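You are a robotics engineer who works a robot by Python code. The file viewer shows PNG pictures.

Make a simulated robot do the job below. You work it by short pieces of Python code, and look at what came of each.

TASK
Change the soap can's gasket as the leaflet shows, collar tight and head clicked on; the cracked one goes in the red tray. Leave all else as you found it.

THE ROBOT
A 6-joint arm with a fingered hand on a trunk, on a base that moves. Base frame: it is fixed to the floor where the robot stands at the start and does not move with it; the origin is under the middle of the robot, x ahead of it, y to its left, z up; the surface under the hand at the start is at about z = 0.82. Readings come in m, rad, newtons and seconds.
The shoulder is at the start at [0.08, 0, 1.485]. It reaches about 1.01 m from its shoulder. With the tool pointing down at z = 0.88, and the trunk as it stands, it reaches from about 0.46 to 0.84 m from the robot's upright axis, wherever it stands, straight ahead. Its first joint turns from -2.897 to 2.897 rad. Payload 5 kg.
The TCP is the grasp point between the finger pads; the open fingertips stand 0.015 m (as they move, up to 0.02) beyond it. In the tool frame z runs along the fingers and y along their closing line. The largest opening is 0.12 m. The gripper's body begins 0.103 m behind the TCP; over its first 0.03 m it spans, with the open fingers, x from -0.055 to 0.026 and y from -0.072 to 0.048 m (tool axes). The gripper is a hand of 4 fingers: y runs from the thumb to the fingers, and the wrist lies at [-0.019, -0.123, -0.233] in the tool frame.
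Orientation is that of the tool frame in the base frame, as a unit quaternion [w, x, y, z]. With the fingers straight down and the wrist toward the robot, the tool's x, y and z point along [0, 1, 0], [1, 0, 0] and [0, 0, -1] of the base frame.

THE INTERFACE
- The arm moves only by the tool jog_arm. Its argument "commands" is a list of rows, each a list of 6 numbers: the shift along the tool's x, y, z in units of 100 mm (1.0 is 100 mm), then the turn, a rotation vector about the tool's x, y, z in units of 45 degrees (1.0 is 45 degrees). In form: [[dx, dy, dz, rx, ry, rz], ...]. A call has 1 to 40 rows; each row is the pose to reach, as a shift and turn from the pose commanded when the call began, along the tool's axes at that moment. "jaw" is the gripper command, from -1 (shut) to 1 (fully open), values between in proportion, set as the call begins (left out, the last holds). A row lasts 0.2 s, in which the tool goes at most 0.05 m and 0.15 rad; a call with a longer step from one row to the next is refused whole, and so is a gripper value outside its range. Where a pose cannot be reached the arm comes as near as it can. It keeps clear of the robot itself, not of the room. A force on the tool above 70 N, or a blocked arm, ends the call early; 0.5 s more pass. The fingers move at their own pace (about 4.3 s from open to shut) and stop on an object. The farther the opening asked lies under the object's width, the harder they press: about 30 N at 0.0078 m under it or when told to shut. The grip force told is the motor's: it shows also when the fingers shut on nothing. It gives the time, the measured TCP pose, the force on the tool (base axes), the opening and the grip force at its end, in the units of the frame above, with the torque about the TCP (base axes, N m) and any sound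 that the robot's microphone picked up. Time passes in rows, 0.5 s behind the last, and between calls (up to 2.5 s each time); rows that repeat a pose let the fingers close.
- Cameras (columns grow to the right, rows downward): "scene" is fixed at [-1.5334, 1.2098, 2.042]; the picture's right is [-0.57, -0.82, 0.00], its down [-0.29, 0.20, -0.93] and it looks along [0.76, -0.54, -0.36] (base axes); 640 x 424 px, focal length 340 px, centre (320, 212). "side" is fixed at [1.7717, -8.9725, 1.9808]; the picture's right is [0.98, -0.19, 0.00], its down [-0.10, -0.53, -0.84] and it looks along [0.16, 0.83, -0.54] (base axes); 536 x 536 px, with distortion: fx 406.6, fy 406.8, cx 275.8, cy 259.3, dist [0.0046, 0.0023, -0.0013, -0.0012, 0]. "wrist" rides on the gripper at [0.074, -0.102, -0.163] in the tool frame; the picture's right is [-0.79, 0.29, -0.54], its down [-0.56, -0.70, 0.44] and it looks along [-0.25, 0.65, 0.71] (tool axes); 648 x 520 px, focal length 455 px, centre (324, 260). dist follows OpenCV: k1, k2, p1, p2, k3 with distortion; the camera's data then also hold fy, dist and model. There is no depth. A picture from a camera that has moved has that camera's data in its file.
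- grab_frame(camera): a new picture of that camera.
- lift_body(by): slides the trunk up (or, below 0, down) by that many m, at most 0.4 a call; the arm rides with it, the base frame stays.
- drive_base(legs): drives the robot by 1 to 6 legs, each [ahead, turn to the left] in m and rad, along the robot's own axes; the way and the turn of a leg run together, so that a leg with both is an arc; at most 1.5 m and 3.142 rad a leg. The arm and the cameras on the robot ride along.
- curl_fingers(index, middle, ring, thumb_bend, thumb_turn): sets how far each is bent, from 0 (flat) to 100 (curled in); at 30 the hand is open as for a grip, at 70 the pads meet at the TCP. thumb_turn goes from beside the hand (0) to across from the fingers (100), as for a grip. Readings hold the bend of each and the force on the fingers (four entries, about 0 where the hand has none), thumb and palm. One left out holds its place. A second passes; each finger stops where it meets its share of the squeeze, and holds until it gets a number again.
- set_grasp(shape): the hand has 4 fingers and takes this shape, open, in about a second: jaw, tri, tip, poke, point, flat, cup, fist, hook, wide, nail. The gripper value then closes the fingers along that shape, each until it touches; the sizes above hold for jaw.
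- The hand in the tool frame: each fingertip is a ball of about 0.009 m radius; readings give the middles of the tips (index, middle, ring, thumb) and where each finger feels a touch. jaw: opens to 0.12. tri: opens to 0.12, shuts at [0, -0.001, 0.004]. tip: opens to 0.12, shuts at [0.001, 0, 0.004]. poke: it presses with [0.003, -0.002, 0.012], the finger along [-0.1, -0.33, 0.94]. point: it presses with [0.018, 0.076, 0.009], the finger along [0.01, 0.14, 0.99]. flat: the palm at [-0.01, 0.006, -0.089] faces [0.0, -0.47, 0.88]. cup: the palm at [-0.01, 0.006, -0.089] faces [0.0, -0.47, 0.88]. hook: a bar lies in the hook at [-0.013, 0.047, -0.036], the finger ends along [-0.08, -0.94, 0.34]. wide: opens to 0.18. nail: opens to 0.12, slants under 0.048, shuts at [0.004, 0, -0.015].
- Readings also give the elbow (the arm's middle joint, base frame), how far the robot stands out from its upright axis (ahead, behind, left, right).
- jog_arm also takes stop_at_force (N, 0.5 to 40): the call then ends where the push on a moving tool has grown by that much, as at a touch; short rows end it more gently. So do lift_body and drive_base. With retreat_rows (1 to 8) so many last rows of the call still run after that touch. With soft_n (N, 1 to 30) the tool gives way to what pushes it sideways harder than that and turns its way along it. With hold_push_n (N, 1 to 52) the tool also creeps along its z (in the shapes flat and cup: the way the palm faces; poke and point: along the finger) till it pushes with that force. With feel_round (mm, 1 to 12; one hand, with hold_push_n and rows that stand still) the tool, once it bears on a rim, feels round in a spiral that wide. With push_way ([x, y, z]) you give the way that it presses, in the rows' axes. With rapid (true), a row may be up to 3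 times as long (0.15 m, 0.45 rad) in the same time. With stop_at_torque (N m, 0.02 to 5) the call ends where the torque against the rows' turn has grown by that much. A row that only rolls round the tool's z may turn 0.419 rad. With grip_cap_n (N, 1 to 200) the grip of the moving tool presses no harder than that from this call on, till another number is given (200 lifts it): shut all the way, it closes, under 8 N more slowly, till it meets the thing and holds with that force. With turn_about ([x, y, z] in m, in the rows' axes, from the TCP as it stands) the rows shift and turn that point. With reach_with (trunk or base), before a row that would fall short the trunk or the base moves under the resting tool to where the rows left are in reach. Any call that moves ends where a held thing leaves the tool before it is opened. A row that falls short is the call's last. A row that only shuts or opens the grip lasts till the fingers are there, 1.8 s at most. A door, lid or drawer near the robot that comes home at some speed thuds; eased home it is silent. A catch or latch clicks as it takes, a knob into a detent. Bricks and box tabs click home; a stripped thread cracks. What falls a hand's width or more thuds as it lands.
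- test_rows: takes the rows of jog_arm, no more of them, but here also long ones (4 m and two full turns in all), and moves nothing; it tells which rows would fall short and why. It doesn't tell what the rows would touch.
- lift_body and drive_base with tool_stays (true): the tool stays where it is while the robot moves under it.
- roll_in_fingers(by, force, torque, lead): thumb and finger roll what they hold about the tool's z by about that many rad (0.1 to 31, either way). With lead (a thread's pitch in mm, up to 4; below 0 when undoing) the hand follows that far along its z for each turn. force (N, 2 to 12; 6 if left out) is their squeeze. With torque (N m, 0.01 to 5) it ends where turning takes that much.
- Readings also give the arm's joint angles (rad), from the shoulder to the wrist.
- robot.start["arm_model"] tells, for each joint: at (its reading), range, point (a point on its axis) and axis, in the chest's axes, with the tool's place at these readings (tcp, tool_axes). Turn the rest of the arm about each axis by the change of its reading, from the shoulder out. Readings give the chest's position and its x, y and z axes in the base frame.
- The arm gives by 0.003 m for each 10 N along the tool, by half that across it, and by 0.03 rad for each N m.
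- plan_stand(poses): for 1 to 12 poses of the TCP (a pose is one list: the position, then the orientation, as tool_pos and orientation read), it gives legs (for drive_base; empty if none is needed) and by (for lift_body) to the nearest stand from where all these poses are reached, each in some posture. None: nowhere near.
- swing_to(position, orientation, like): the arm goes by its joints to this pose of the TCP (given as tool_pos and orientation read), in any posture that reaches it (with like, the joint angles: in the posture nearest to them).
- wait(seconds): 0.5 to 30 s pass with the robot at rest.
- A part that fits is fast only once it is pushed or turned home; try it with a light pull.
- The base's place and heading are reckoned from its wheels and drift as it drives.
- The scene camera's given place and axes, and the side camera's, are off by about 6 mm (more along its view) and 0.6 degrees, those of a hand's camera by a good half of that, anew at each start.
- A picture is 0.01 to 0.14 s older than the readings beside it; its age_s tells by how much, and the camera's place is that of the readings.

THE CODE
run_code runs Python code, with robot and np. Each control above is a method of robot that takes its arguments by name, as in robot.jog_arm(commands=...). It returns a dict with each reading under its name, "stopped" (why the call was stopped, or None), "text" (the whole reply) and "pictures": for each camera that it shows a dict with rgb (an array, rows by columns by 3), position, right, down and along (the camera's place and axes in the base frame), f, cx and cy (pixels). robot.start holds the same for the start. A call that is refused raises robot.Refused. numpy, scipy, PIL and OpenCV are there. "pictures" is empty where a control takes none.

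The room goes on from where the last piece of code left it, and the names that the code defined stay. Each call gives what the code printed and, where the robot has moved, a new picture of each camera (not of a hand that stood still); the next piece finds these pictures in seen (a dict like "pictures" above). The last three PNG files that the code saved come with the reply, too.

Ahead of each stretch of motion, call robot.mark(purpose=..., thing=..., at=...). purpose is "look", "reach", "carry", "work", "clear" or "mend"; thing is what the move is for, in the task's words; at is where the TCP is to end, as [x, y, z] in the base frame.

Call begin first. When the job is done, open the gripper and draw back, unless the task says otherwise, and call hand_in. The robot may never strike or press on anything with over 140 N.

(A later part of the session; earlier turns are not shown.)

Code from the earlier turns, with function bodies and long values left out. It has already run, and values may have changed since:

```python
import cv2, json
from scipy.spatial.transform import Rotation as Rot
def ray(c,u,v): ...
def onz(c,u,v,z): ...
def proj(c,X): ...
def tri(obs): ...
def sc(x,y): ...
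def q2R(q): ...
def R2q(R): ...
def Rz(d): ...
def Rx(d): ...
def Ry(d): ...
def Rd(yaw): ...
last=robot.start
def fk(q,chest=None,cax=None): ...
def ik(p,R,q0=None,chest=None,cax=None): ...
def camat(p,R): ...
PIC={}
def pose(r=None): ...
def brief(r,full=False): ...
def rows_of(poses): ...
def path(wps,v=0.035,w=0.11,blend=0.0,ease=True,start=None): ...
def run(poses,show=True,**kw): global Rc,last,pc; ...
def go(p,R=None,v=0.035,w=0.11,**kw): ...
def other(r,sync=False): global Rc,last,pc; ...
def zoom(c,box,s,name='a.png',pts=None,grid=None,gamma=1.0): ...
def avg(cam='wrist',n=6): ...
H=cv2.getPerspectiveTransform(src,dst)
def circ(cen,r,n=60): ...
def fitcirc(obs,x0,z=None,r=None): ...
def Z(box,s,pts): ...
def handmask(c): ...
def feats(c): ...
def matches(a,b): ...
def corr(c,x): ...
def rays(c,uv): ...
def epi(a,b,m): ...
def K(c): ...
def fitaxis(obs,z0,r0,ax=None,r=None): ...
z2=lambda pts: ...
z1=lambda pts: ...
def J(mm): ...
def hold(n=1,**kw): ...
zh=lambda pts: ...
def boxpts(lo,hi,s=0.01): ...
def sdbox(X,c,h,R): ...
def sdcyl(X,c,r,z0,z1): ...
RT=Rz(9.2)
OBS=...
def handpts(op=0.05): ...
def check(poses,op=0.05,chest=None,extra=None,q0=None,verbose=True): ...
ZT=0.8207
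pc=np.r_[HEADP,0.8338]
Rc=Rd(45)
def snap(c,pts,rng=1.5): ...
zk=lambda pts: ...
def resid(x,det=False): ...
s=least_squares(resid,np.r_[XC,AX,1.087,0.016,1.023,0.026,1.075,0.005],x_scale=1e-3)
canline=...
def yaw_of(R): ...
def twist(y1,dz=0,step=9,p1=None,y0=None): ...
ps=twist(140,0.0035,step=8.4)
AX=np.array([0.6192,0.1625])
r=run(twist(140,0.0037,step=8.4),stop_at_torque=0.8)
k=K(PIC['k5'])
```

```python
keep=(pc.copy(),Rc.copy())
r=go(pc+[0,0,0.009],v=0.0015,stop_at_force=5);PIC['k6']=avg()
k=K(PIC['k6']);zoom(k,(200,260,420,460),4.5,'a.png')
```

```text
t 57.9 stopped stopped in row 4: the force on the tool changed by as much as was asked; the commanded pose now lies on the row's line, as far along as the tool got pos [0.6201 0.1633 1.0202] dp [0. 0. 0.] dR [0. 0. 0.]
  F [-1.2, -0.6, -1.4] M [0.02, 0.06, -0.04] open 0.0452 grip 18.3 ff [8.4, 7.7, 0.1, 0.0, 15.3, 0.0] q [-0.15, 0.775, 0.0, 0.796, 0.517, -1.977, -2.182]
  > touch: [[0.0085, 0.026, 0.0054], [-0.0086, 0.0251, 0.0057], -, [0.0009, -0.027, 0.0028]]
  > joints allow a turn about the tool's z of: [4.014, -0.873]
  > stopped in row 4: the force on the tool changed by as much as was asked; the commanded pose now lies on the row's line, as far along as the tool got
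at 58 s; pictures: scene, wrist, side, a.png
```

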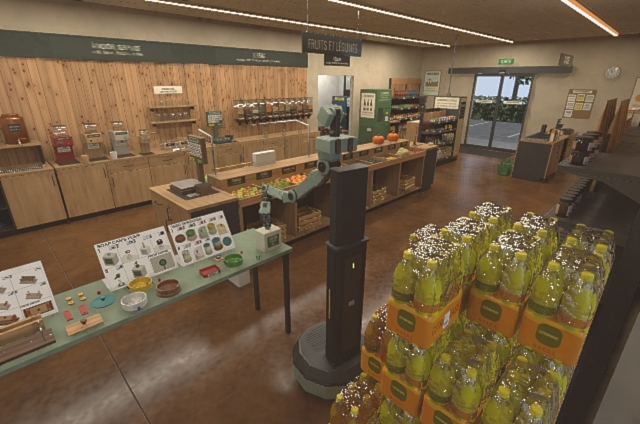

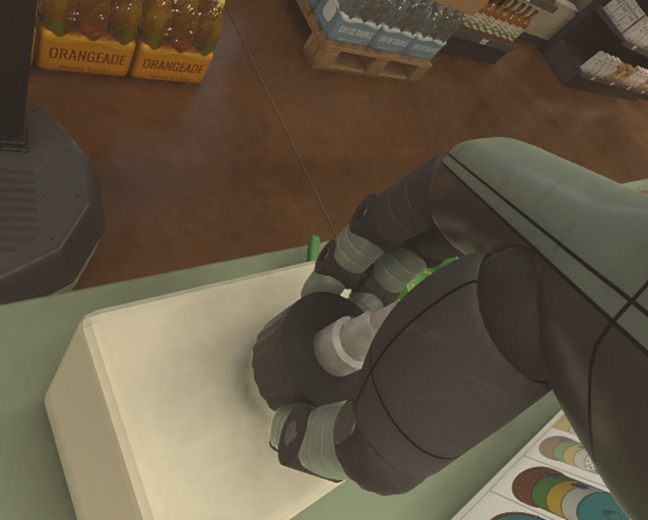

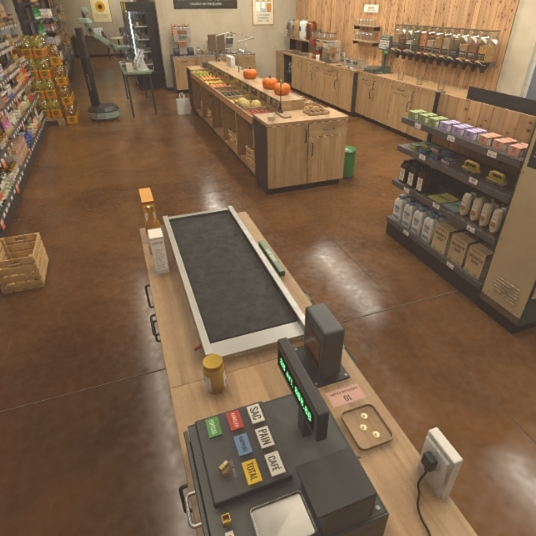

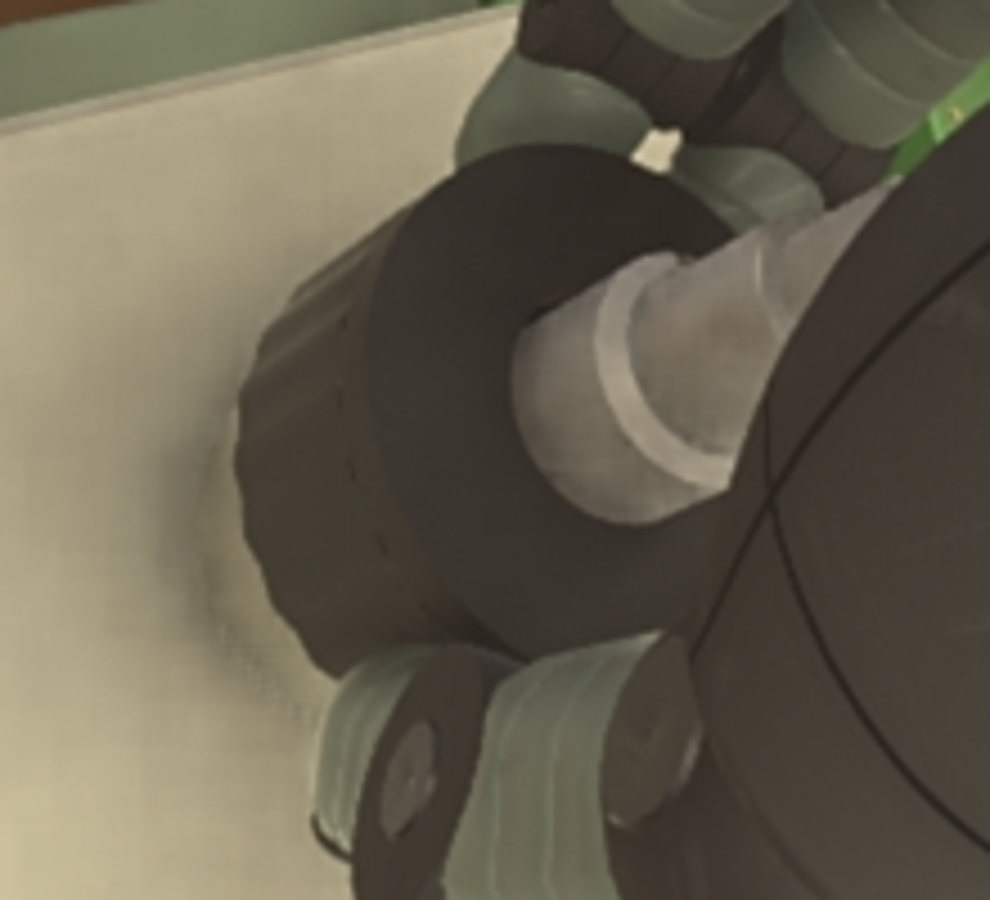

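```python
import re,time
def tq(row):
    t=robot.test_rows(commands=[list(map(float,row))])['text']
    return np.array(json.loads(re.search(r'\(base frame\): (\[\[.*\]\])',t).group(1)))
def resync(rot=False):
    global pc,Rc
    A=[tq(r) for r in([0]*6,[0,0,0,4,0,0],[0,0,0,0,4,0],[0,0,0,0,0,4])]
    p=np.mean(A,axis=(0,1))
    if rot:
        M=np.array([(tq(np.r_[10*e,0,0,0])-tq(np.r_[-10*e,0,0,0])).mean(0)/2 for e in np.eye(3)]).T
        U,_,Vt=np.linalg.svd(M);Rc=U@Vt
    pc=p
t0=time.time();resync(True);print(pc,keep[0],np.degrees(Rot.from_matrix(Rc@keep[1].T).as_rotvec()),time.time()-t0)
if np.linalg.norm(pc-keep[0])<0.004:
    r=hold(1,jaw=J(62),show=False)
    r=run(twist(-80,p1=np.r_[pc[:2],1.018],step=16),jaw=J(66))
    r=hold(1,jaw=-1,grip_cap_n=18);print(r['fingertips']);PIC['k7']=avg()
    r=run(twist(100,0.0055,step=8.4),stop_at_torque=0.8);print(r['fingertips']);PIC['k8']=avg()
    k=K(PIC['k8']);zoom(k,(60,190,460,520),2.7,'a.png',pts=np.r_[proj(k,canline()),proj(k,circ(np.r_[AX,1.0243],0.0264))])
```

```text
[0.6192 0.1628 1.02  ] [0.6192 0.1622 1.019 ] [-0.0547  0.102  -0.0027] 2.592453956604004
t 62.8 stopped None pos [0.6181 0.1624 1.0175] dp [-1.15 -0.35 -0.5 ] dR [ 0.    0.   -0.13]
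  F [1.0, 0.3, -1.0] M [-0.03, 0.04, -0.03] open 0.0649 grip 0.0 ff [0.0, 0.1, 0.1, 0.1, 0.1, 0.0] q [-0.511, 0.506, 0.0, 1.278, -0.654, -1.946, 1.714]
  > joints allow a turn about the tool's z of: [0.175, -4.712]
t 64.5 stopped None pos [0.6181 0.1623 1.0171] dp [-1.15 -0.45 -0.9 ] dR [-0.02  0.23 -0.13]
  F [-0.8, -0.5, 0.2] M [0.02, 0.04, -0.02] open 0.0443 grip 17.4 ff [9.1, 9.2, 0.0, 0.1, 18.1, 0.0] q [-0.511, 0.508, 0.0, 1.274, -0.654, -1.946, 1.71]
  > mean force: [0.01, -0.29, 0.17]
  > touch: [[0.0103, 0.025, 0.0045], [-0.0091, 0.0253, 0.0055], -, [0.0017, -0.0264, 0.003]]
  > joints allow a turn about the tool's z of: [0.175, -4.712]
[[0.0119, 0.0305, 0.005], [-0.0114, 0.0301, 0.005], [-0.033, -0.008, -0.0735], [0.0007, -0.0329, 0.003]]
t 69.5 stopped None pos [0.6198 0.1623 1.0213] dp [ 0.55 -0.45 -2.2 ] dR [ 0.23  0.02 -0.02]
  F [-0.5, -0.1, -7.2] M [-0.05, -0.03, -0.07] open 0.0431 grip 17.2 ff [8.9, 9.3, 0.1, 0.0, 17.3, 0.1] q [-0.075, 0.534, 0.0, 1.239, 0.665, -1.791, -1.525]
  > touch: [[0.0089, 0.0257, 0.005], [-0.0089, 0.025, 0.0047], -, [0.0009, -0.0276, 0.0042]]
  > joints allow a turn about the tool's z of: [3.142, -1.571]
[[0.0108, 0.0303, 0.0047], [-0.0114, 0.0301, 0.005], [-0.0331, -0.0043, -0.0785], [0.0021, -0.0344, 0.0038]]
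at 70 s; pictures: scene, wrist, side, a.png
```

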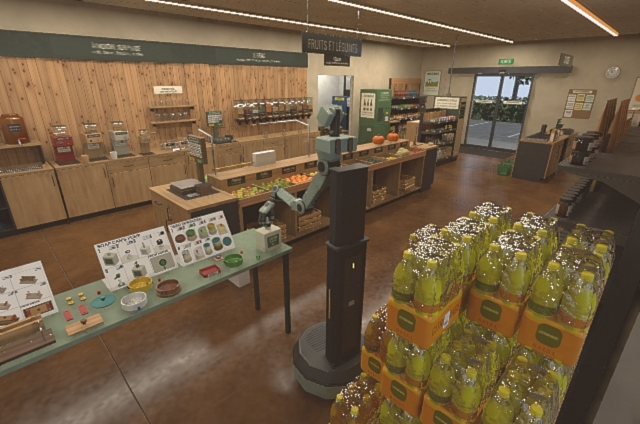

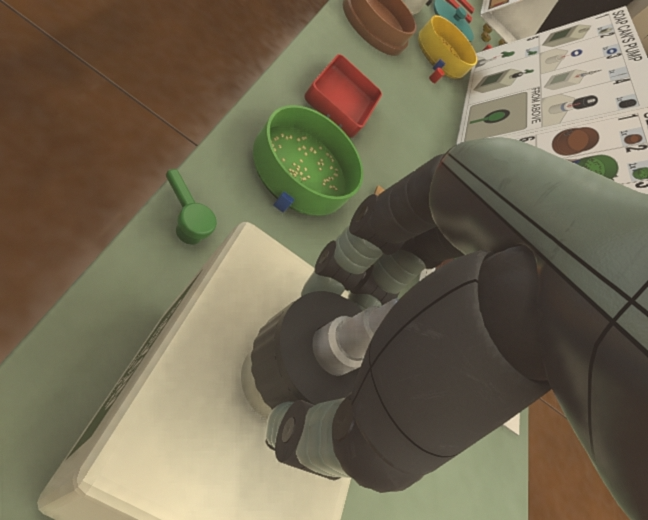

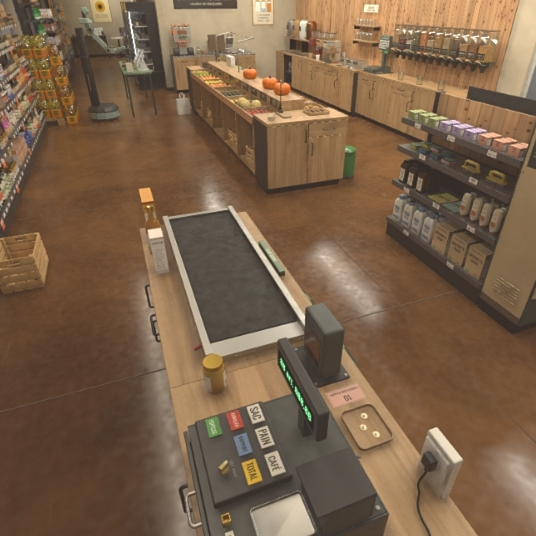

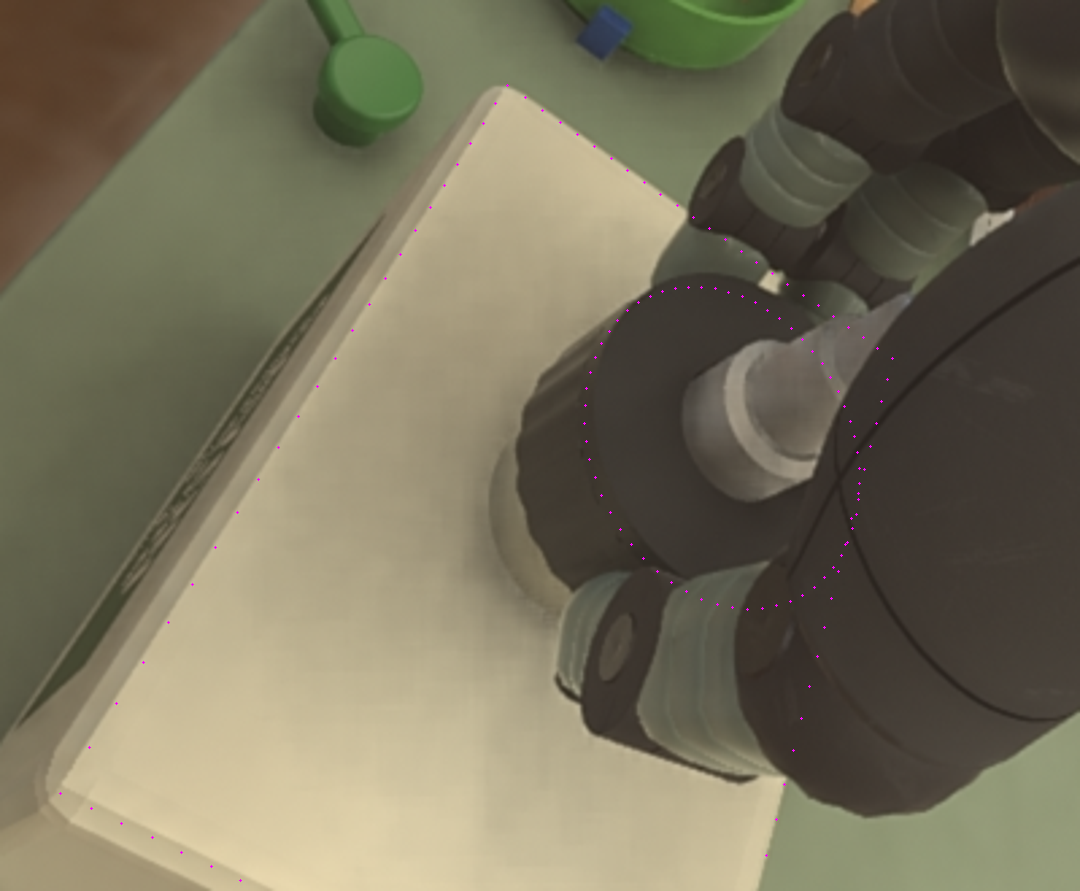

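```python
r=run([(pc-[0,0,0.002],Rc)]*3,jaw=J(62),show=False)
r=run(twist(-80,p1=np.r_[pc[:2],1.020],step=16),jaw=J(66))
r=hold(1,jaw=-1,grip_cap_n=18);print(r['fingertips']);PIC['k9']=avg()
r=run(twist(95,0.0055,step=8.4),stop_at_torque=0.8);print(r['fingertips']);PIC['k10']=avg()
k=K(PIC['k10']);zoom(k,(60,190,460,520),2.7,'a.png',pts=np.r_[proj(k,canline()),proj(k,circ(np.r_[AX,1.0243],0.0264))])
```

```text
t 73.7 stopped None pos [0.6192 0.1639 1.0199] dp [-0.05  1.15 -0.1 ] dR [-0.12  0.1  -0.24]
  F [0.1, -1.0, -0.2] M [-0.03, 0.02, 0.0] open 0.0647 grip 0.1 ff [0.0, 0.1, 0.1, 0.0, 0.0, 0.0] q [-0.513, 0.51, 0.0, 1.278, -0.658, -1.95, 1.712]
  > joints allow a turn about the tool's z of: [0.175, -4.712]
t 75.4 stopped None pos [0.6194 0.1644 1.0194] dp [ 0.15  1.65 -0.6 ] dR [-0.14  0.33 -0.02]
  F [-0.2, 0.4, 0.7] M [-0.03, 0.02, 0.0] open 0.0454 grip 17.9 ff [6.8, 8.8, 0.0, 0.0, 16.4, 0.0] q [-0.513, 0.511, 0.0, 1.276, -0.658, -1.948, 1.709]
  > mean force: [-0.27, -0.3, 0.09]
  > touch: [[0.01, 0.0247, 0.0048], [-0.0092, 0.0262, 0.0052], -, [-0.0003, -0.026, 0.003]]
  > joints allow a turn about the tool's z of: [0.175, -4.712]
[[0.0122, 0.0307, 0.0051], [-0.0118, 0.0324, 0.0057], [-0.0332, -0.0077, -0.072], [-0.0002, -0.0331, 0.0031]]
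t 80.3 stopped None pos [0.6205 0.1616 1.027 ] dp [ 1.25 -1.15  1.5 ] dR [0.   0.   0.39]
  F [0.4, -0.5, -0.3] M [-0.01, -0.02, 0.01] open 0.0446 grip 18.1 ff [7.7, 9.6, 0.1, 0.0, 17.3, 0.0] q [-0.073, 0.51, 0.0, 1.295, 0.661, -1.768, -1.443]
  > touch: [[0.0093, 0.0241, 0.0049], [-0.0093, 0.0264, 0.0051], -, [-0.0011, -0.0253, 0.0032]]
  > joints allow a turn about the tool's z of: [3.142, -1.571]
[[0.0115, 0.031, 0.0038], [-0.0117, 0.0314, 0.0052], [-0.0329, -0.0052, -0.0784], [-0.0009, -0.0326, 0.0028]]
at 80 s; pictures: scene, wrist, side, a.png
```

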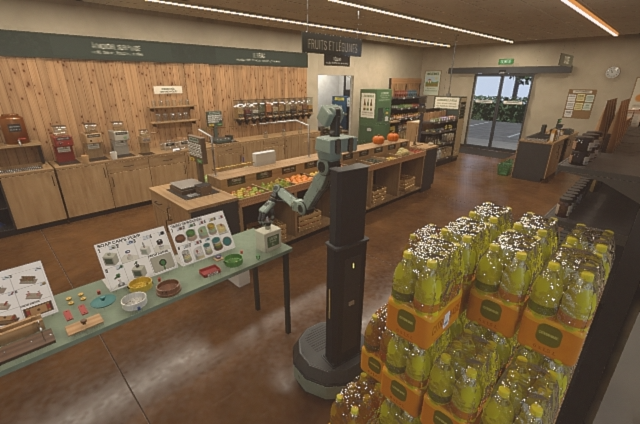

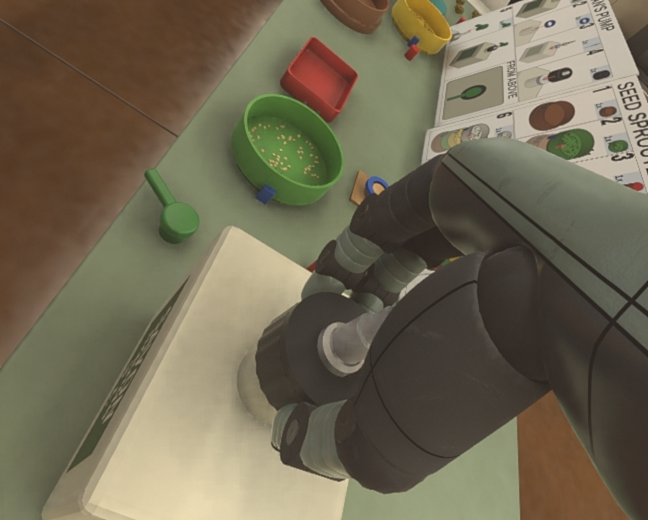

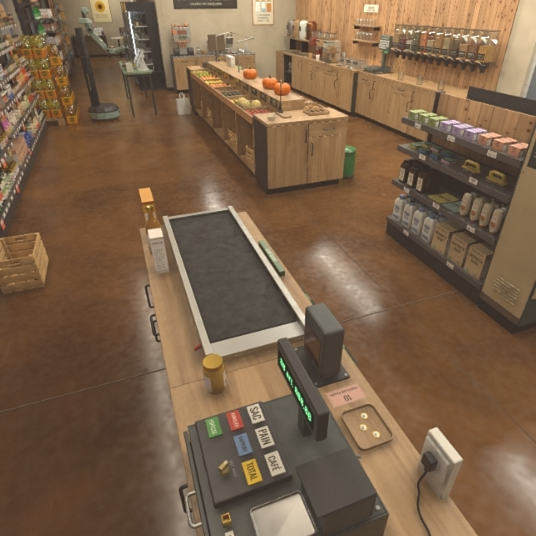

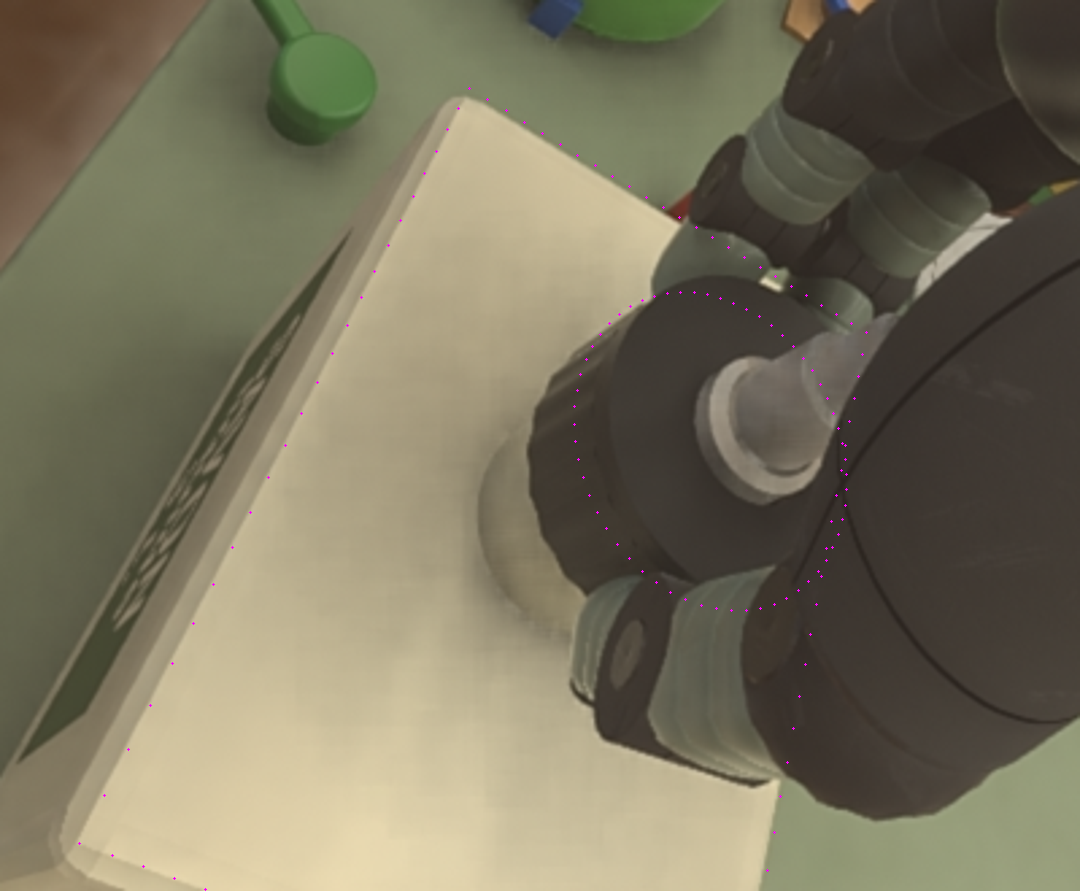

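```python
tgt=np.r_[pc[:2],1.112]
robot.mark(purpose='carry',thing="the collar",at=[0.58,0.335,0.84])
r=go(tgt,Rd(88),v=0.006,stop_at_force=6);PIC['k11']=avg()
zoom(PIC['k11'],(160,270,400,480),4.5,'a.png',grid=10)
kt=K(PIC['h_on_table'])
hh=fitcirc([(kt,snap(kt,Z((150,310),5,[(520,267),(590,290),(640,345),(660,420),(645,485)]))),(K(PIC['k10']),snap(PIC['k10'],Z((60,190),2.7,[(330,33),(360,48),(376,80),(368,110)]))),(K(PIC['k8']),snap(PIC['k8'],Z((60,190),2.7,[(380,36),(408,52),(423,85),(415,112)])))],[0.508,0.305,0.847,0.016],r=0.0162);print(hh)
```

```text
t 84.5 stopped None pos [0.6198 0.163  1.1131] dp [0.55 0.25 1.1 ] dR [-0.12 -0.11 -0.18]
  F [0.2, 0.3, 0.2] M [0.03, -0.01, -0.04] open 0.0446 grip 17.5 ff [7.7, 9.9, 0.2, 0.0, 17.3, 0.1] q [-0.07, 0.525, 0.0, 1.531, 0.681, -1.89, -1.187]
  > touch: [[0.0095, 0.0254, 0.0044], [-0.0087, 0.0268, 0.0053], -, [-0.0003, -0.0259, 0.0035]]
  > joints allow a turn about the tool's z of: [2.618, -0.175]
(array([0.5135, 0.3072, 0.8439, 0.0162]), 0.816)
at 85 s; pictures: scene, wrist, side, a.png
```

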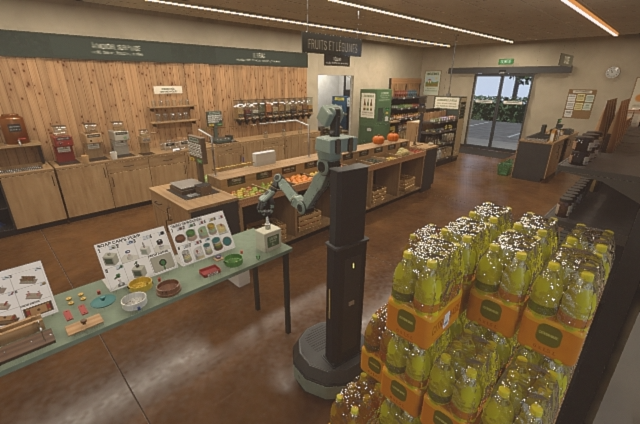

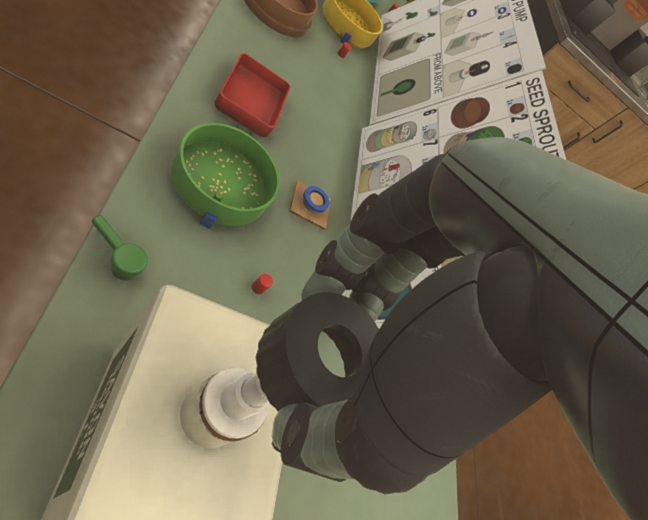

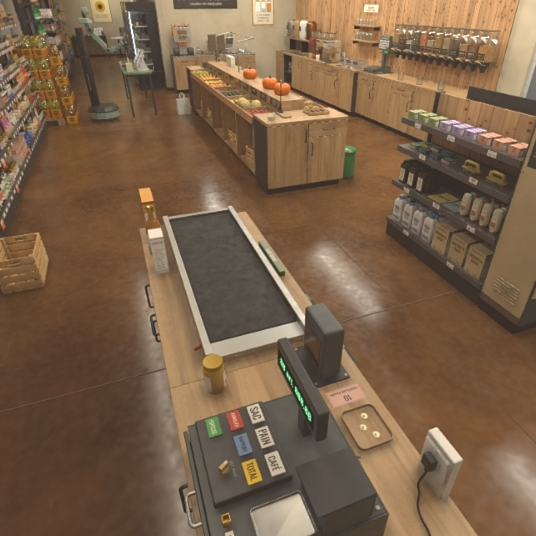

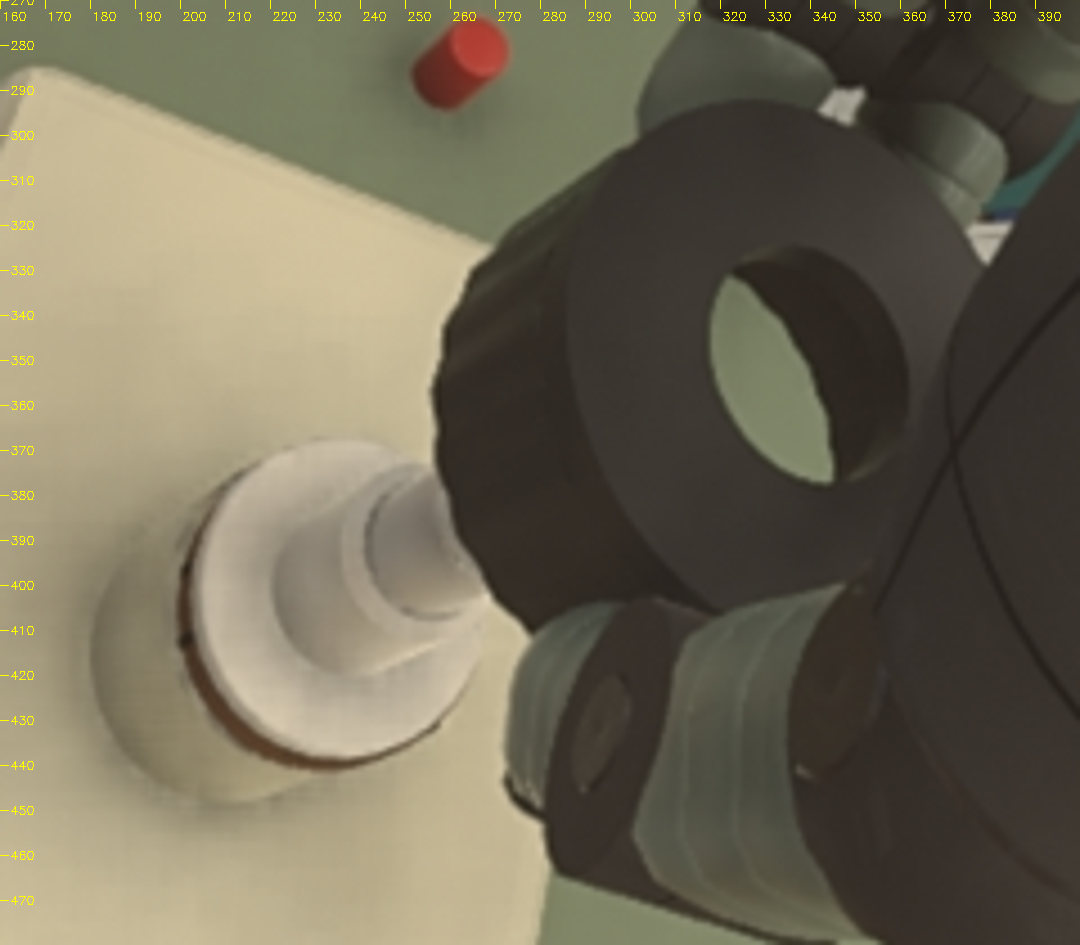

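```python
OBS['bowl']=lambda X:sdcyl(X,np.array([0.547,0.476]),0.072,ZT,0.866)
OBS['head']=lambda X:sdcyl(X,np.array([0.511,0.306]),0.017,ZT,0.847)
OBS['stem']=lambda X:sdcyl(X,AX,0.011,1.0,1.075)
COLP=np.array([0.585,0.345])
ps=path([([0.59,0.32,1.10],Rd(45)),(np.r_[COLP,1.0],Rd(15)),(np.r_[COLP,0.848],Rd(0))],blend=1.5,w=0.13)
check(ps,0.066,extra=(np.r_[circ([0,0,0.019],0.027,16),circ([0,0,-0.011],0.027,16)],0))
t=robot.test_rows(commands=rows_of(ps))['text'];print(t)
```

```text
n 16 ik err 0.0 qmin [-0.71  0.28  0.    1.03 -0.51 -1.86 -1.12] qmax [-0.09  0.5   0.    1.77  0.67 -0.92  0.92] maxstep 0.16
   {('hand', 'stem'): (0.023, 1), ('held', 'stem'): (0.015, 1), ('hand', 'can'): (0.04, 15), ('hand', 'peg'): (0.013, 15), ('hand', 'head'): (0.024, 15), ('held', 'bowl'): (0.038, 15), ('held', 'peg'): (0.037, 14), ('held', 'table'): (0.006, 15), ('held', 'head'): (0.04, 15), ('hand', 'bowl'): (0.041, 15), ('hand', 'table'): (0.011, 15)}
every row is in reach
fingertips at the last pose, as now bent (base frame): [[0.616, 0.356, 0.843], [0.616, 0.333, 0.843], [0.58, 0.312, 0.926], [0.552, 0.344, 0.845]]
at 85 s; pictures: scene, wrist, side
```

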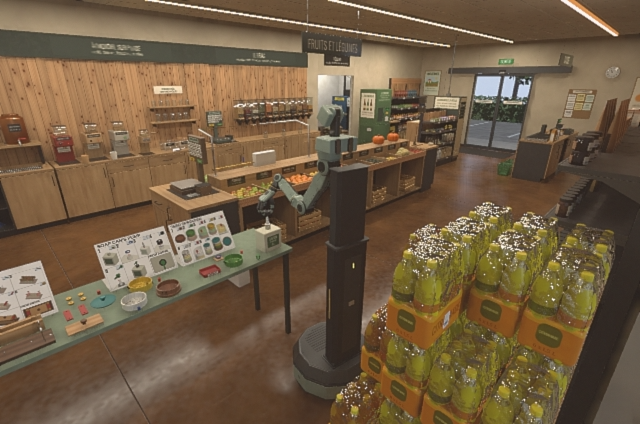

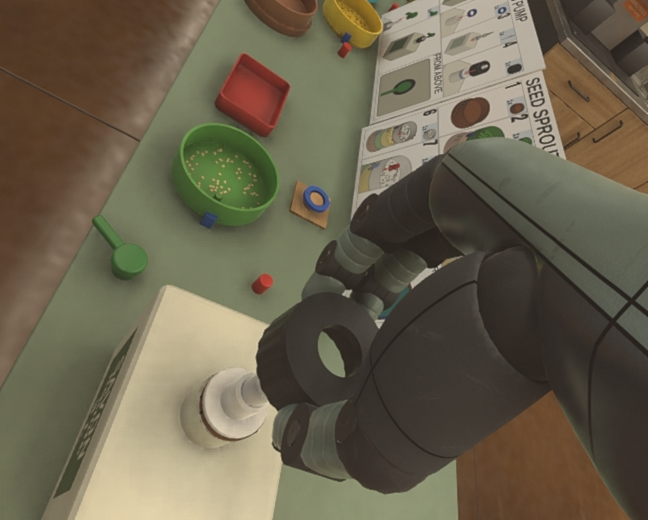

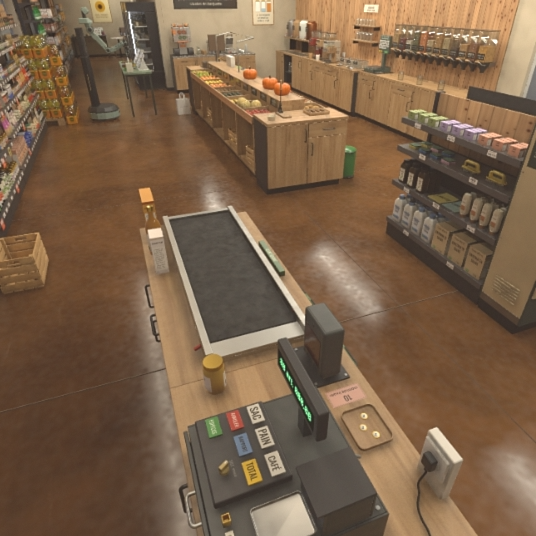

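```python
COLP=np.array([0.583,0.340])
robot.mark(purpose='carry',thing="the collar",at=[0.583,0.34,0.84])
ps=path([([0.59,0.32,1.11],Rd(45)),(np.r_[COLP,1.0],Rd(15)),(np.r_[COLP,0.847],Rd(-5))],blend=1.5,w=0.13)
r=run(ps)
if not r['stopped']:
    r=go(np.r_[COLP,0.833],v=0.0015,stop_at_force=2.5);resync();Rc=Rd(-5);print(pc)
PIC['kd']=avg();zoom(PIC['kd'],(200,260,420,460),4.5,'a.png')
```

```text
t 88.2 stopped None pos [0.5826 0.3386 0.8464] dp [-0.4 -1.4 -0.6] dR [-0.23  0.25 -0.11]
  F [-0.1, -0.4, -0.4] M [-0.01, 0.02, 0.04] open 0.0445 grip 17.9 ff [8.0, 9.1, 0.0, 0.0, 16.7, 0.0] q [-0.719, 0.354, 0.0, 1.014, -0.555, -0.969, 1.033]
  > touch: [[0.009, 0.0243, 0.0052], [-0.0089, 0.0255, 0.0047], -, [0.0002, -0.0256, 0.0026]]
  > joints allow a turn about the tool's z of: [0.698, -1.745]
t 91.1 stopped stopped in row 11: the force on the tool changed by as much as was asked; the commanded pose now lies on the row's line, as far along as the tool got pos [0.5826 0.3406 0.8363] dp [0. 0. 0.] dR [0. 0. 0.]
  F [1.1, -0.2, 0.5] M [-0.03, -0.05, 0.0] open 0.0445 grip 18.5 ff [8.2, 9.4, 0.0, 0.0, 17.0, 0.2] q [-0.719, 0.374, 0.0, 0.949, -0.574, -0.93, 1.063]
  > touch: [[0.0092, 0.0251, 0.0048], [-0.0092, 0.0259, 0.0051], -, [-0.001, -0.0258, 0.0034]]
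  > joints allow a turn about the tool's z of: [0.524, -1.571]
  > stopped in row 11: the force on the tool changed by as much as was asked; the commanded pose now lies on the row's line, as far along as the tool got
[0.583  0.3399 0.835 ]
at 91 s; pictures: scene, wrist, side, a.png
```

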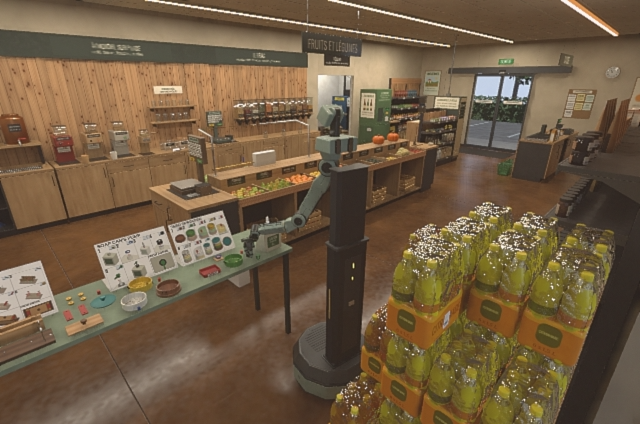

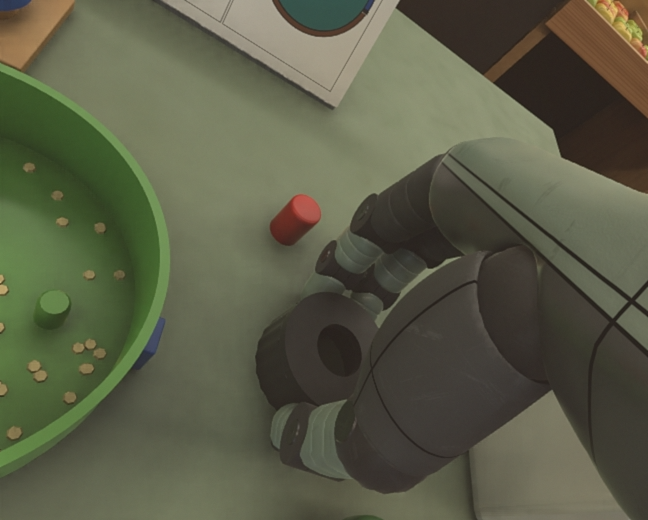

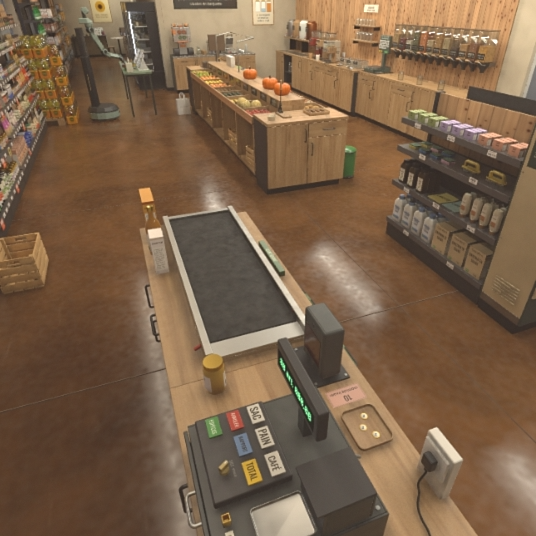

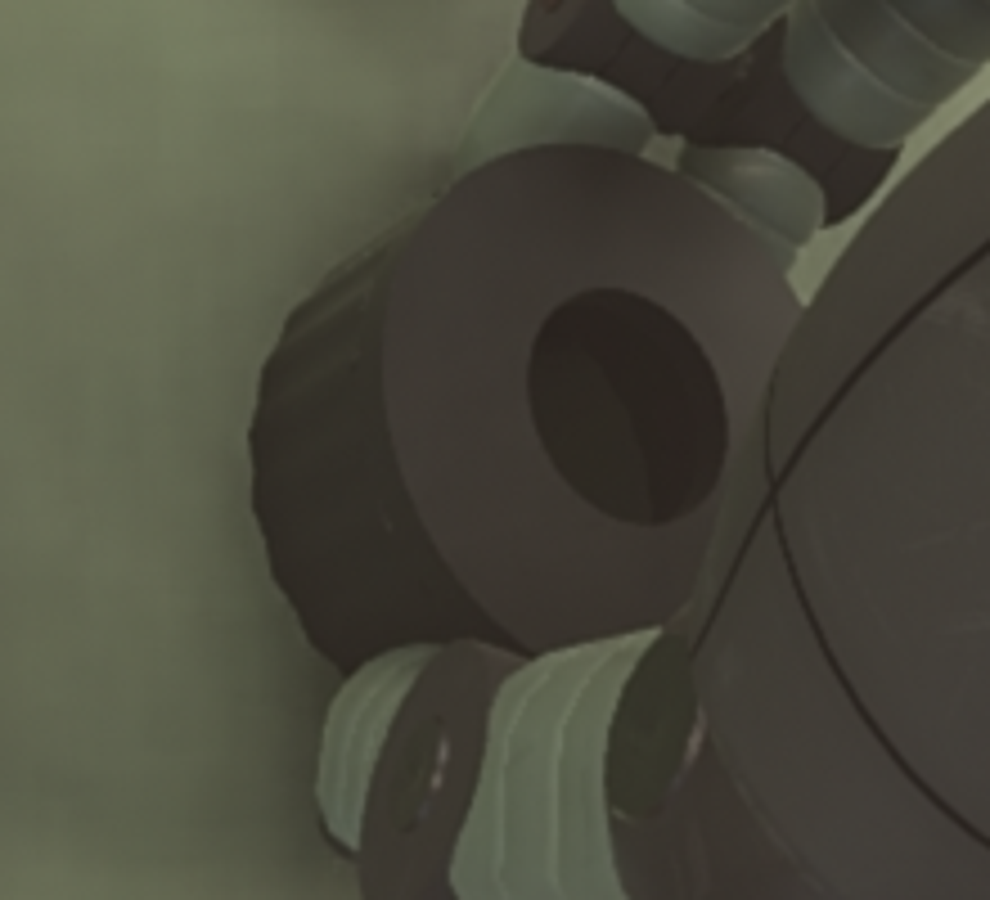

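```python
KD=dict(cmd=(pc.copy(),Rc.copy()),meas=pose())
robot.mark(purpose='clear',thing="the collar",at=[0.583,0.34,0.95])
r=run([(pc+[0,0,0.001],Rc)]*4,jaw=J(64),show=False)
r=go(np.r_[COLP,0.95],v=0.03);PIC['k_on_table']=avg()
k=K(PIC['k11']);zz=lambda pts:(k,Z((160,270),4.5,pts))
print('flange top',fitaxis([zz([(340,439),(270,457),(220,515),(201,590),(215,670),(270,735),(340,759),(410,740),(460,690),(478,640)])],1.02,0.021))
print('gasket bottom',fitaxis([zz([(190,540),(178,600),(185,665),(225,728),(280,763),(330,771)])],1.01,0.021))
print('gasket top',fitaxis([zz([(198,545),(190,600),(198,665),(235,720),(285,753),(330,761)])],1.01,0.021))
print('neck base',fitaxis([zz([(110,580),(90,655),(105,725),(150,778),(225,801)])],0.976,0.022))
print('body base',fitaxis([zz([(290,530),(272,580),(285,635),(320,665),(360,674)])],1.02,0.011))
print('body top',fitaxis([zz([(360,488),(341,545),(360,605),(400,635),(440,640)])],1.04,0.011))
# leaflet icon of the pump
c=PIC['leaf'];w=cv2.warpPerspective(c['rgb'].astype(np.float32),H,(1440,1030),flags=cv2.INTER_CUBIC)
zoom((w-100)*3,(920,110,1010,215),9,'a.png',grid=10)
```

```text
t 94.9 stopped None pos [0.5823 0.3403 0.9504] dp [-0.7  0.3  0.4] dR [-0.15  0.17 -0.11]
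  F [-0.3, 0.4, -0.3] M [-0.03, 0.0, 0.0] open 0.0634 grip 0.1 ff [0.0, 0.0, 0.0, 0.0, 0.0, 0.0] q [-0.719, 0.312, 0.0, 1.386, -0.475, -1.257, 0.852]
  > joints allow a turn about the tool's z of: [1.222, -2.269]
flange top (array([1.0209, 0.0198]), 0.267)
gasket bottom (array([1.0155, 0.0207]), 0.209)
gasket top (array([1.0172, 0.0198]), 0.207)
neck base (array([0.98  , 0.0199]), 0.291)
body base (array([1.023 , 0.0108]), 0.326)
body top (array([1.0441, 0.0107]), 0.255)
at 95 s; pictures: scene, wrist, side, a.png
```

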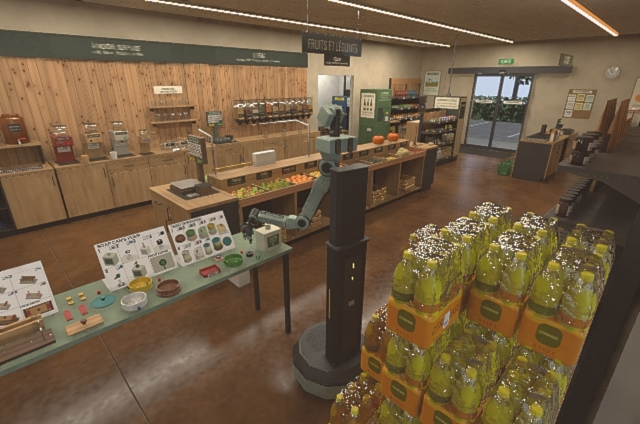

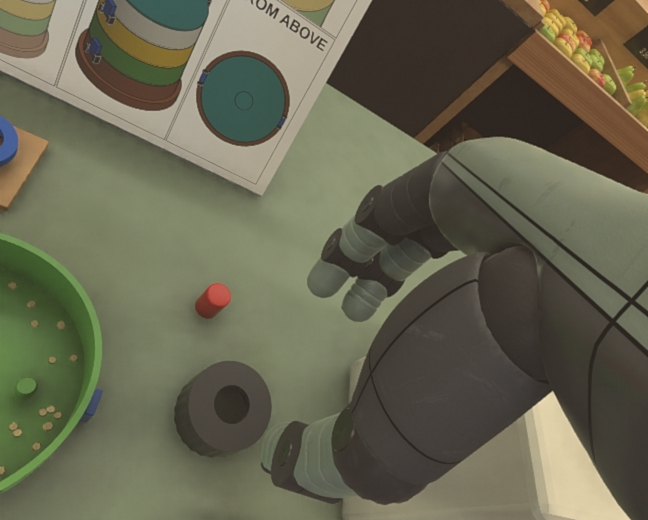

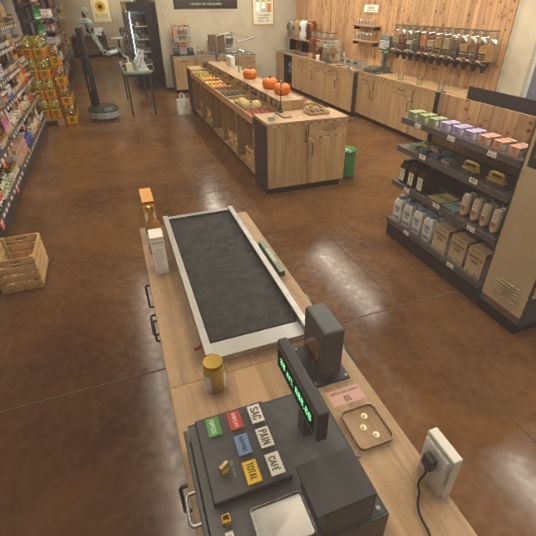

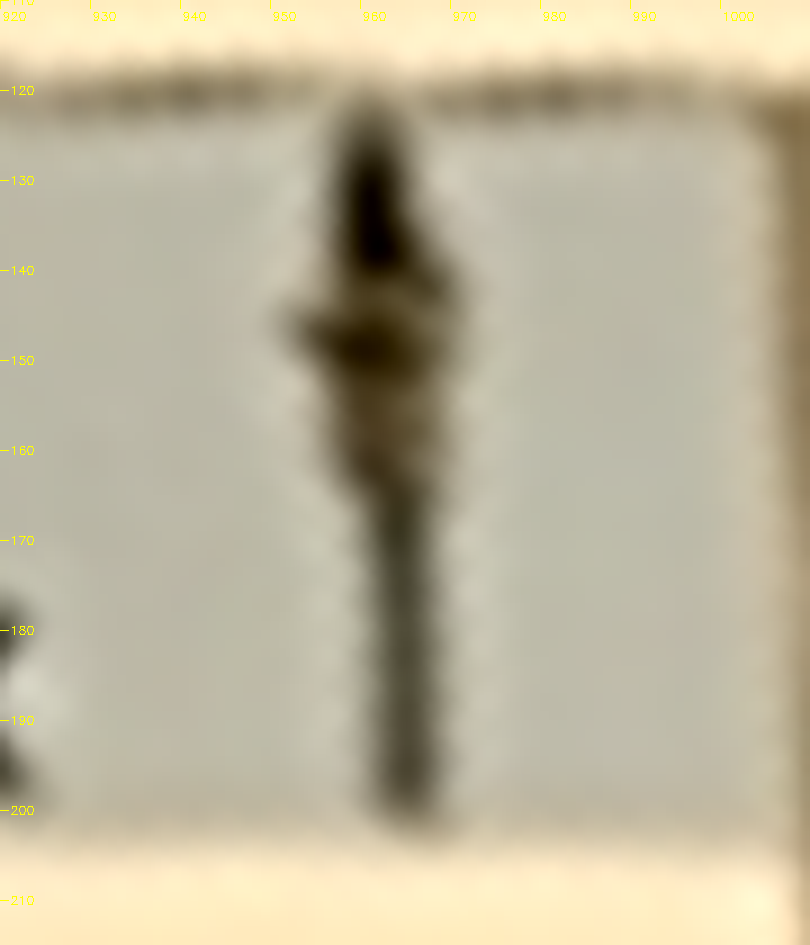

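```python
OBS['collar']=lambda X:sdcyl(X,COLP,0.027,ZT,0.85)
BETA=35.
GP=np.array([0.001,0,0.004])
def Rp(psi,th): return Rd(psi)@Ry(th)
def tcp_for(g,R): return np.array(g)-R@GP
adir=np.array([np.sin(np.radians(BETA)),0,np.cos(np.radians(BETA))])
PUMP=(GP+np.outer(np.r_[np.linspace(-0.018,0.18,20),0.033],adir),np.r_[np.full(10,0.011),np.full(10,0.004),0.02])
stemf=OBS.pop('stem')
for dz in (-0.15,-0.18,-0.22):
    ch=np.array(last['chest position'])+[0,0,dz];print('--- trunk',dz)
    R=Rp(30,-BETA)
    q=check([(tcp_for(np.r_[AX,z],R),R) for z in np.linspace(1.052,1.23,6)],0.03,ch)
    for psi,g in((10,[0.78,0.14]),(20,[0.78,0.14]),(10,[0.765,0.13])):
        R2=Rp(psi,48)
        check([(tcp_for(np.r_[g,z],R2),R2) for z in np.linspace(1.0,0.845,6)],0.04,ch,extra=PUMP)
    check([(np.r_[AX,z],Rd(15)) for z in (1.02,1.06,1.1)],0.05,ch)
    check([(np.array([0.67,0.54,0.845]),Rd(35)),(np.array([0.52,0.65,0.845]),Rd(45))],0.06,ch)
OBS['stem']=stemf
```

```text
--- trunk -0.15
n 6 ik err 0.0101 qmin [-0.51  0.33  0.    2.08 -0.53 -2.01 -0.67] qmax [-0.5   0.69  0.    2.16 -0.46 -1.65 -0.46] maxstep 0.09
   {('hand', 'neck'): (0.019, 0)}
n 6 ik err 0.0 qmin [ 0.11  0.64  0.    0.52  0.88 -1.29 -0.51] qmax [ 0.11  0.74  0.    1.16  1.09 -0.98 -0.01] maxstep 0.22
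   {('hand', 'can'): (0.034, 5), ('hand', 'table'): (0.003, 5), ('held', 'table'): (-0.004, 5)}
n 6 ik err 0.0183 qmin [ 0.12  0.77  0.    0.21  0.96 -1.37 -0.75] qmax [ 0.12  0.94  0.    0.92  1.14 -1.04 -0.22] maxstep 0.29
   {('hand', 'can'): (0.043, 5), ('hand', 'table'): (0.003, 5), ('held', 'table'): (-0.004, 5)}
n 6 ik err 0.0 qmin [ 0.13  0.59  0.    0.67  0.88 -1.33 -0.45] qmax [ 0.13  0.66  0.    1.23  1.05 -1.04  0.  ] maxstep 0.17
   {('hand', 'can'): (0.02, 3), ('hand', 'table'): (0.003, 5), ('held', 'table'): (-0.004, 5)}
n 3 ik err 0.0 qmin [-0.26  0.35  0.    2.03  0.   -1.94 -0.  ] qmax [-0.26  0.5   0.    2.09  0.   -1.73 -0.  ] maxstep 0.11
   {('hand', 'can'): (0.029, 0), ('hand', 'neck'): (0.003, 0)}
n 2 ik err 0.0 qmin [-0.98  0.83  0.    0.35 -0.16 -0.82  0.2 ] qmax [-0.74  0.96  0.    0.61 -0.12 -0.67  0.27] maxstep 0.26
   {('hand', 'bowl'): (0.006, 0), ('hand', 'table'): (0.008, 1), ('hand', 'leaf'): (0.006, 0)}
--- trunk -0.18
n 6 ik err 0.0232 qmin [-0.52  0.38  0.    2.11 -0.56 -2.01 -0.69] qmax [-0.5   0.73  0.    2.16 -0.47 -1.72 -0.49] maxstep 0.09
   {('hand', 'neck'): (0.019, 0)}
n 6 ik err 0.0 qmin [ 0.11  0.64  0.    0.73  0.86 -1.34 -0.36] qmax [ 0.11  0.68  0.    1.23  1.01 -1.06  0.05] maxstep 0.15
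   {('hand', 'can'): (0.034, 5), ('hand', 'table'): (0.003, 5), ('held', 'table'): (-0.004, 5)}
n 6 ik err 0.0061 qmin [ 0.12  0.77  0.    0.21  0.95 -1.42 -0.71] qmax [ 0.12  0.94  0.    1.    1.13 -1.08 -0.15] maxstep 0.28
   {('hand', 'can'): (0.043, 5), ('hand', 'table'): (0.003, 5), ('held', 'table'): (-0.004, 5)}
n 6 ik err 0.0 qmin [ 0.13  0.59  0.    0.84  0.87 -1.38 -0.32] qmax [ 0.13  0.62  0.    1.29  0.99 -1.1   0.06] maxstep 0.13
   {('hand', 'can'): (0.02, 3), ('hand', 'table'): (0.003, 5), ('held', 'table'): (-0.004, 5)}
n 3 ik err 0.0024 qmin [-0.26  0.4   0.    2.06  0.   -2.01 -0.  ] qmax [-0.26  0.55  0.    2.11  0.   -1.81 -0.  ] maxstep 0.11
   {('hand', 'can'): (0.029, 0), ('hand', 'neck'): (0.003, 0)}
n 2 ik err 0.0 qmin [-0.98  0.8   0.    0.6  -0.15 -0.93  0.17] qmax [-0.74  0.88  0.    0.76 -0.1  -0.85  0.25] maxstep 0.25
   {('hand', 'bowl'): (0.006, 0), ('hand', 'table'): (0.008, 1), ('hand', 'leaf'): (0.006, 0)}
--- trunk -0.22
n 6 ik err 0.0393 qmin [-0.53  0.46  0.    2.12 -0.61 -2.01 -0.73] qmax [-0.5   0.8   0.    2.16 -0.48 -1.82 -0.54] maxstep 0.08
   {('hand', 'neck'): (0.019, 0)}
n 6 ik err 0.0 qmin [ 0.11  0.64  0.    0.91  0.85 -1.41 -0.22] qmax [ 0.11  0.69  0.    1.29  0.95 -1.14  0.12] maxstep 0.11
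   {('hand', 'can'): (0.034, 5), ('hand', 'table'): (0.003, 5), ('held', 'table'): (-0.004, 5)}
n 6 ik err 0.0 qmin [ 0.12  0.77  0.    0.56  0.94 -1.48 -0.48] qmax [ 0.12  0.83  0.    1.08  1.03 -1.21 -0.06] maxstep 0.17
   {('hand', 'can'): (0.043, 5), ('hand', 'table'): (0.003, 5), ('held', 'table'): (-0.004, 5)}
n 6 ik err 0.0 qmin [ 0.13  0.59  0.    1.    0.85 -1.44 -0.2 ] qmax [ 0.13  0.65  0.    1.36  0.94 -1.18  0.14] maxstep 0.1
   {('hand', 'can'): (0.02, 3), ('hand', 'table'): (0.003, 5), ('held', 'table'): (-0.004, 5)}
n 3 ik err 0.0252 qmin [-0.26  0.48  0.    2.09  0.   -2.01 -0.  ] qmax [-0.25  0.6   0.    2.11  0.01 -1.92 -0.  ] maxstep 0.09
   {('hand', 'can'): (0.029, 0), ('hand', 'neck'): (0.003, 0)}
n 2 ik err 0.0 qmin [-0.98  0.79  0.    0.77 -0.14 -1.06  0.15] qmax [-0.74  0.86  0.    0.89 -0.09 -0.99  0.23] maxstep 0.25
   {('hand', 'bowl'): (0.006, 0), ('hand', 'table'): (0.008, 1), ('hand', 'leaf'): (0.006, 0)}
at 95 s; pictures: none, as the robot has not moved
```

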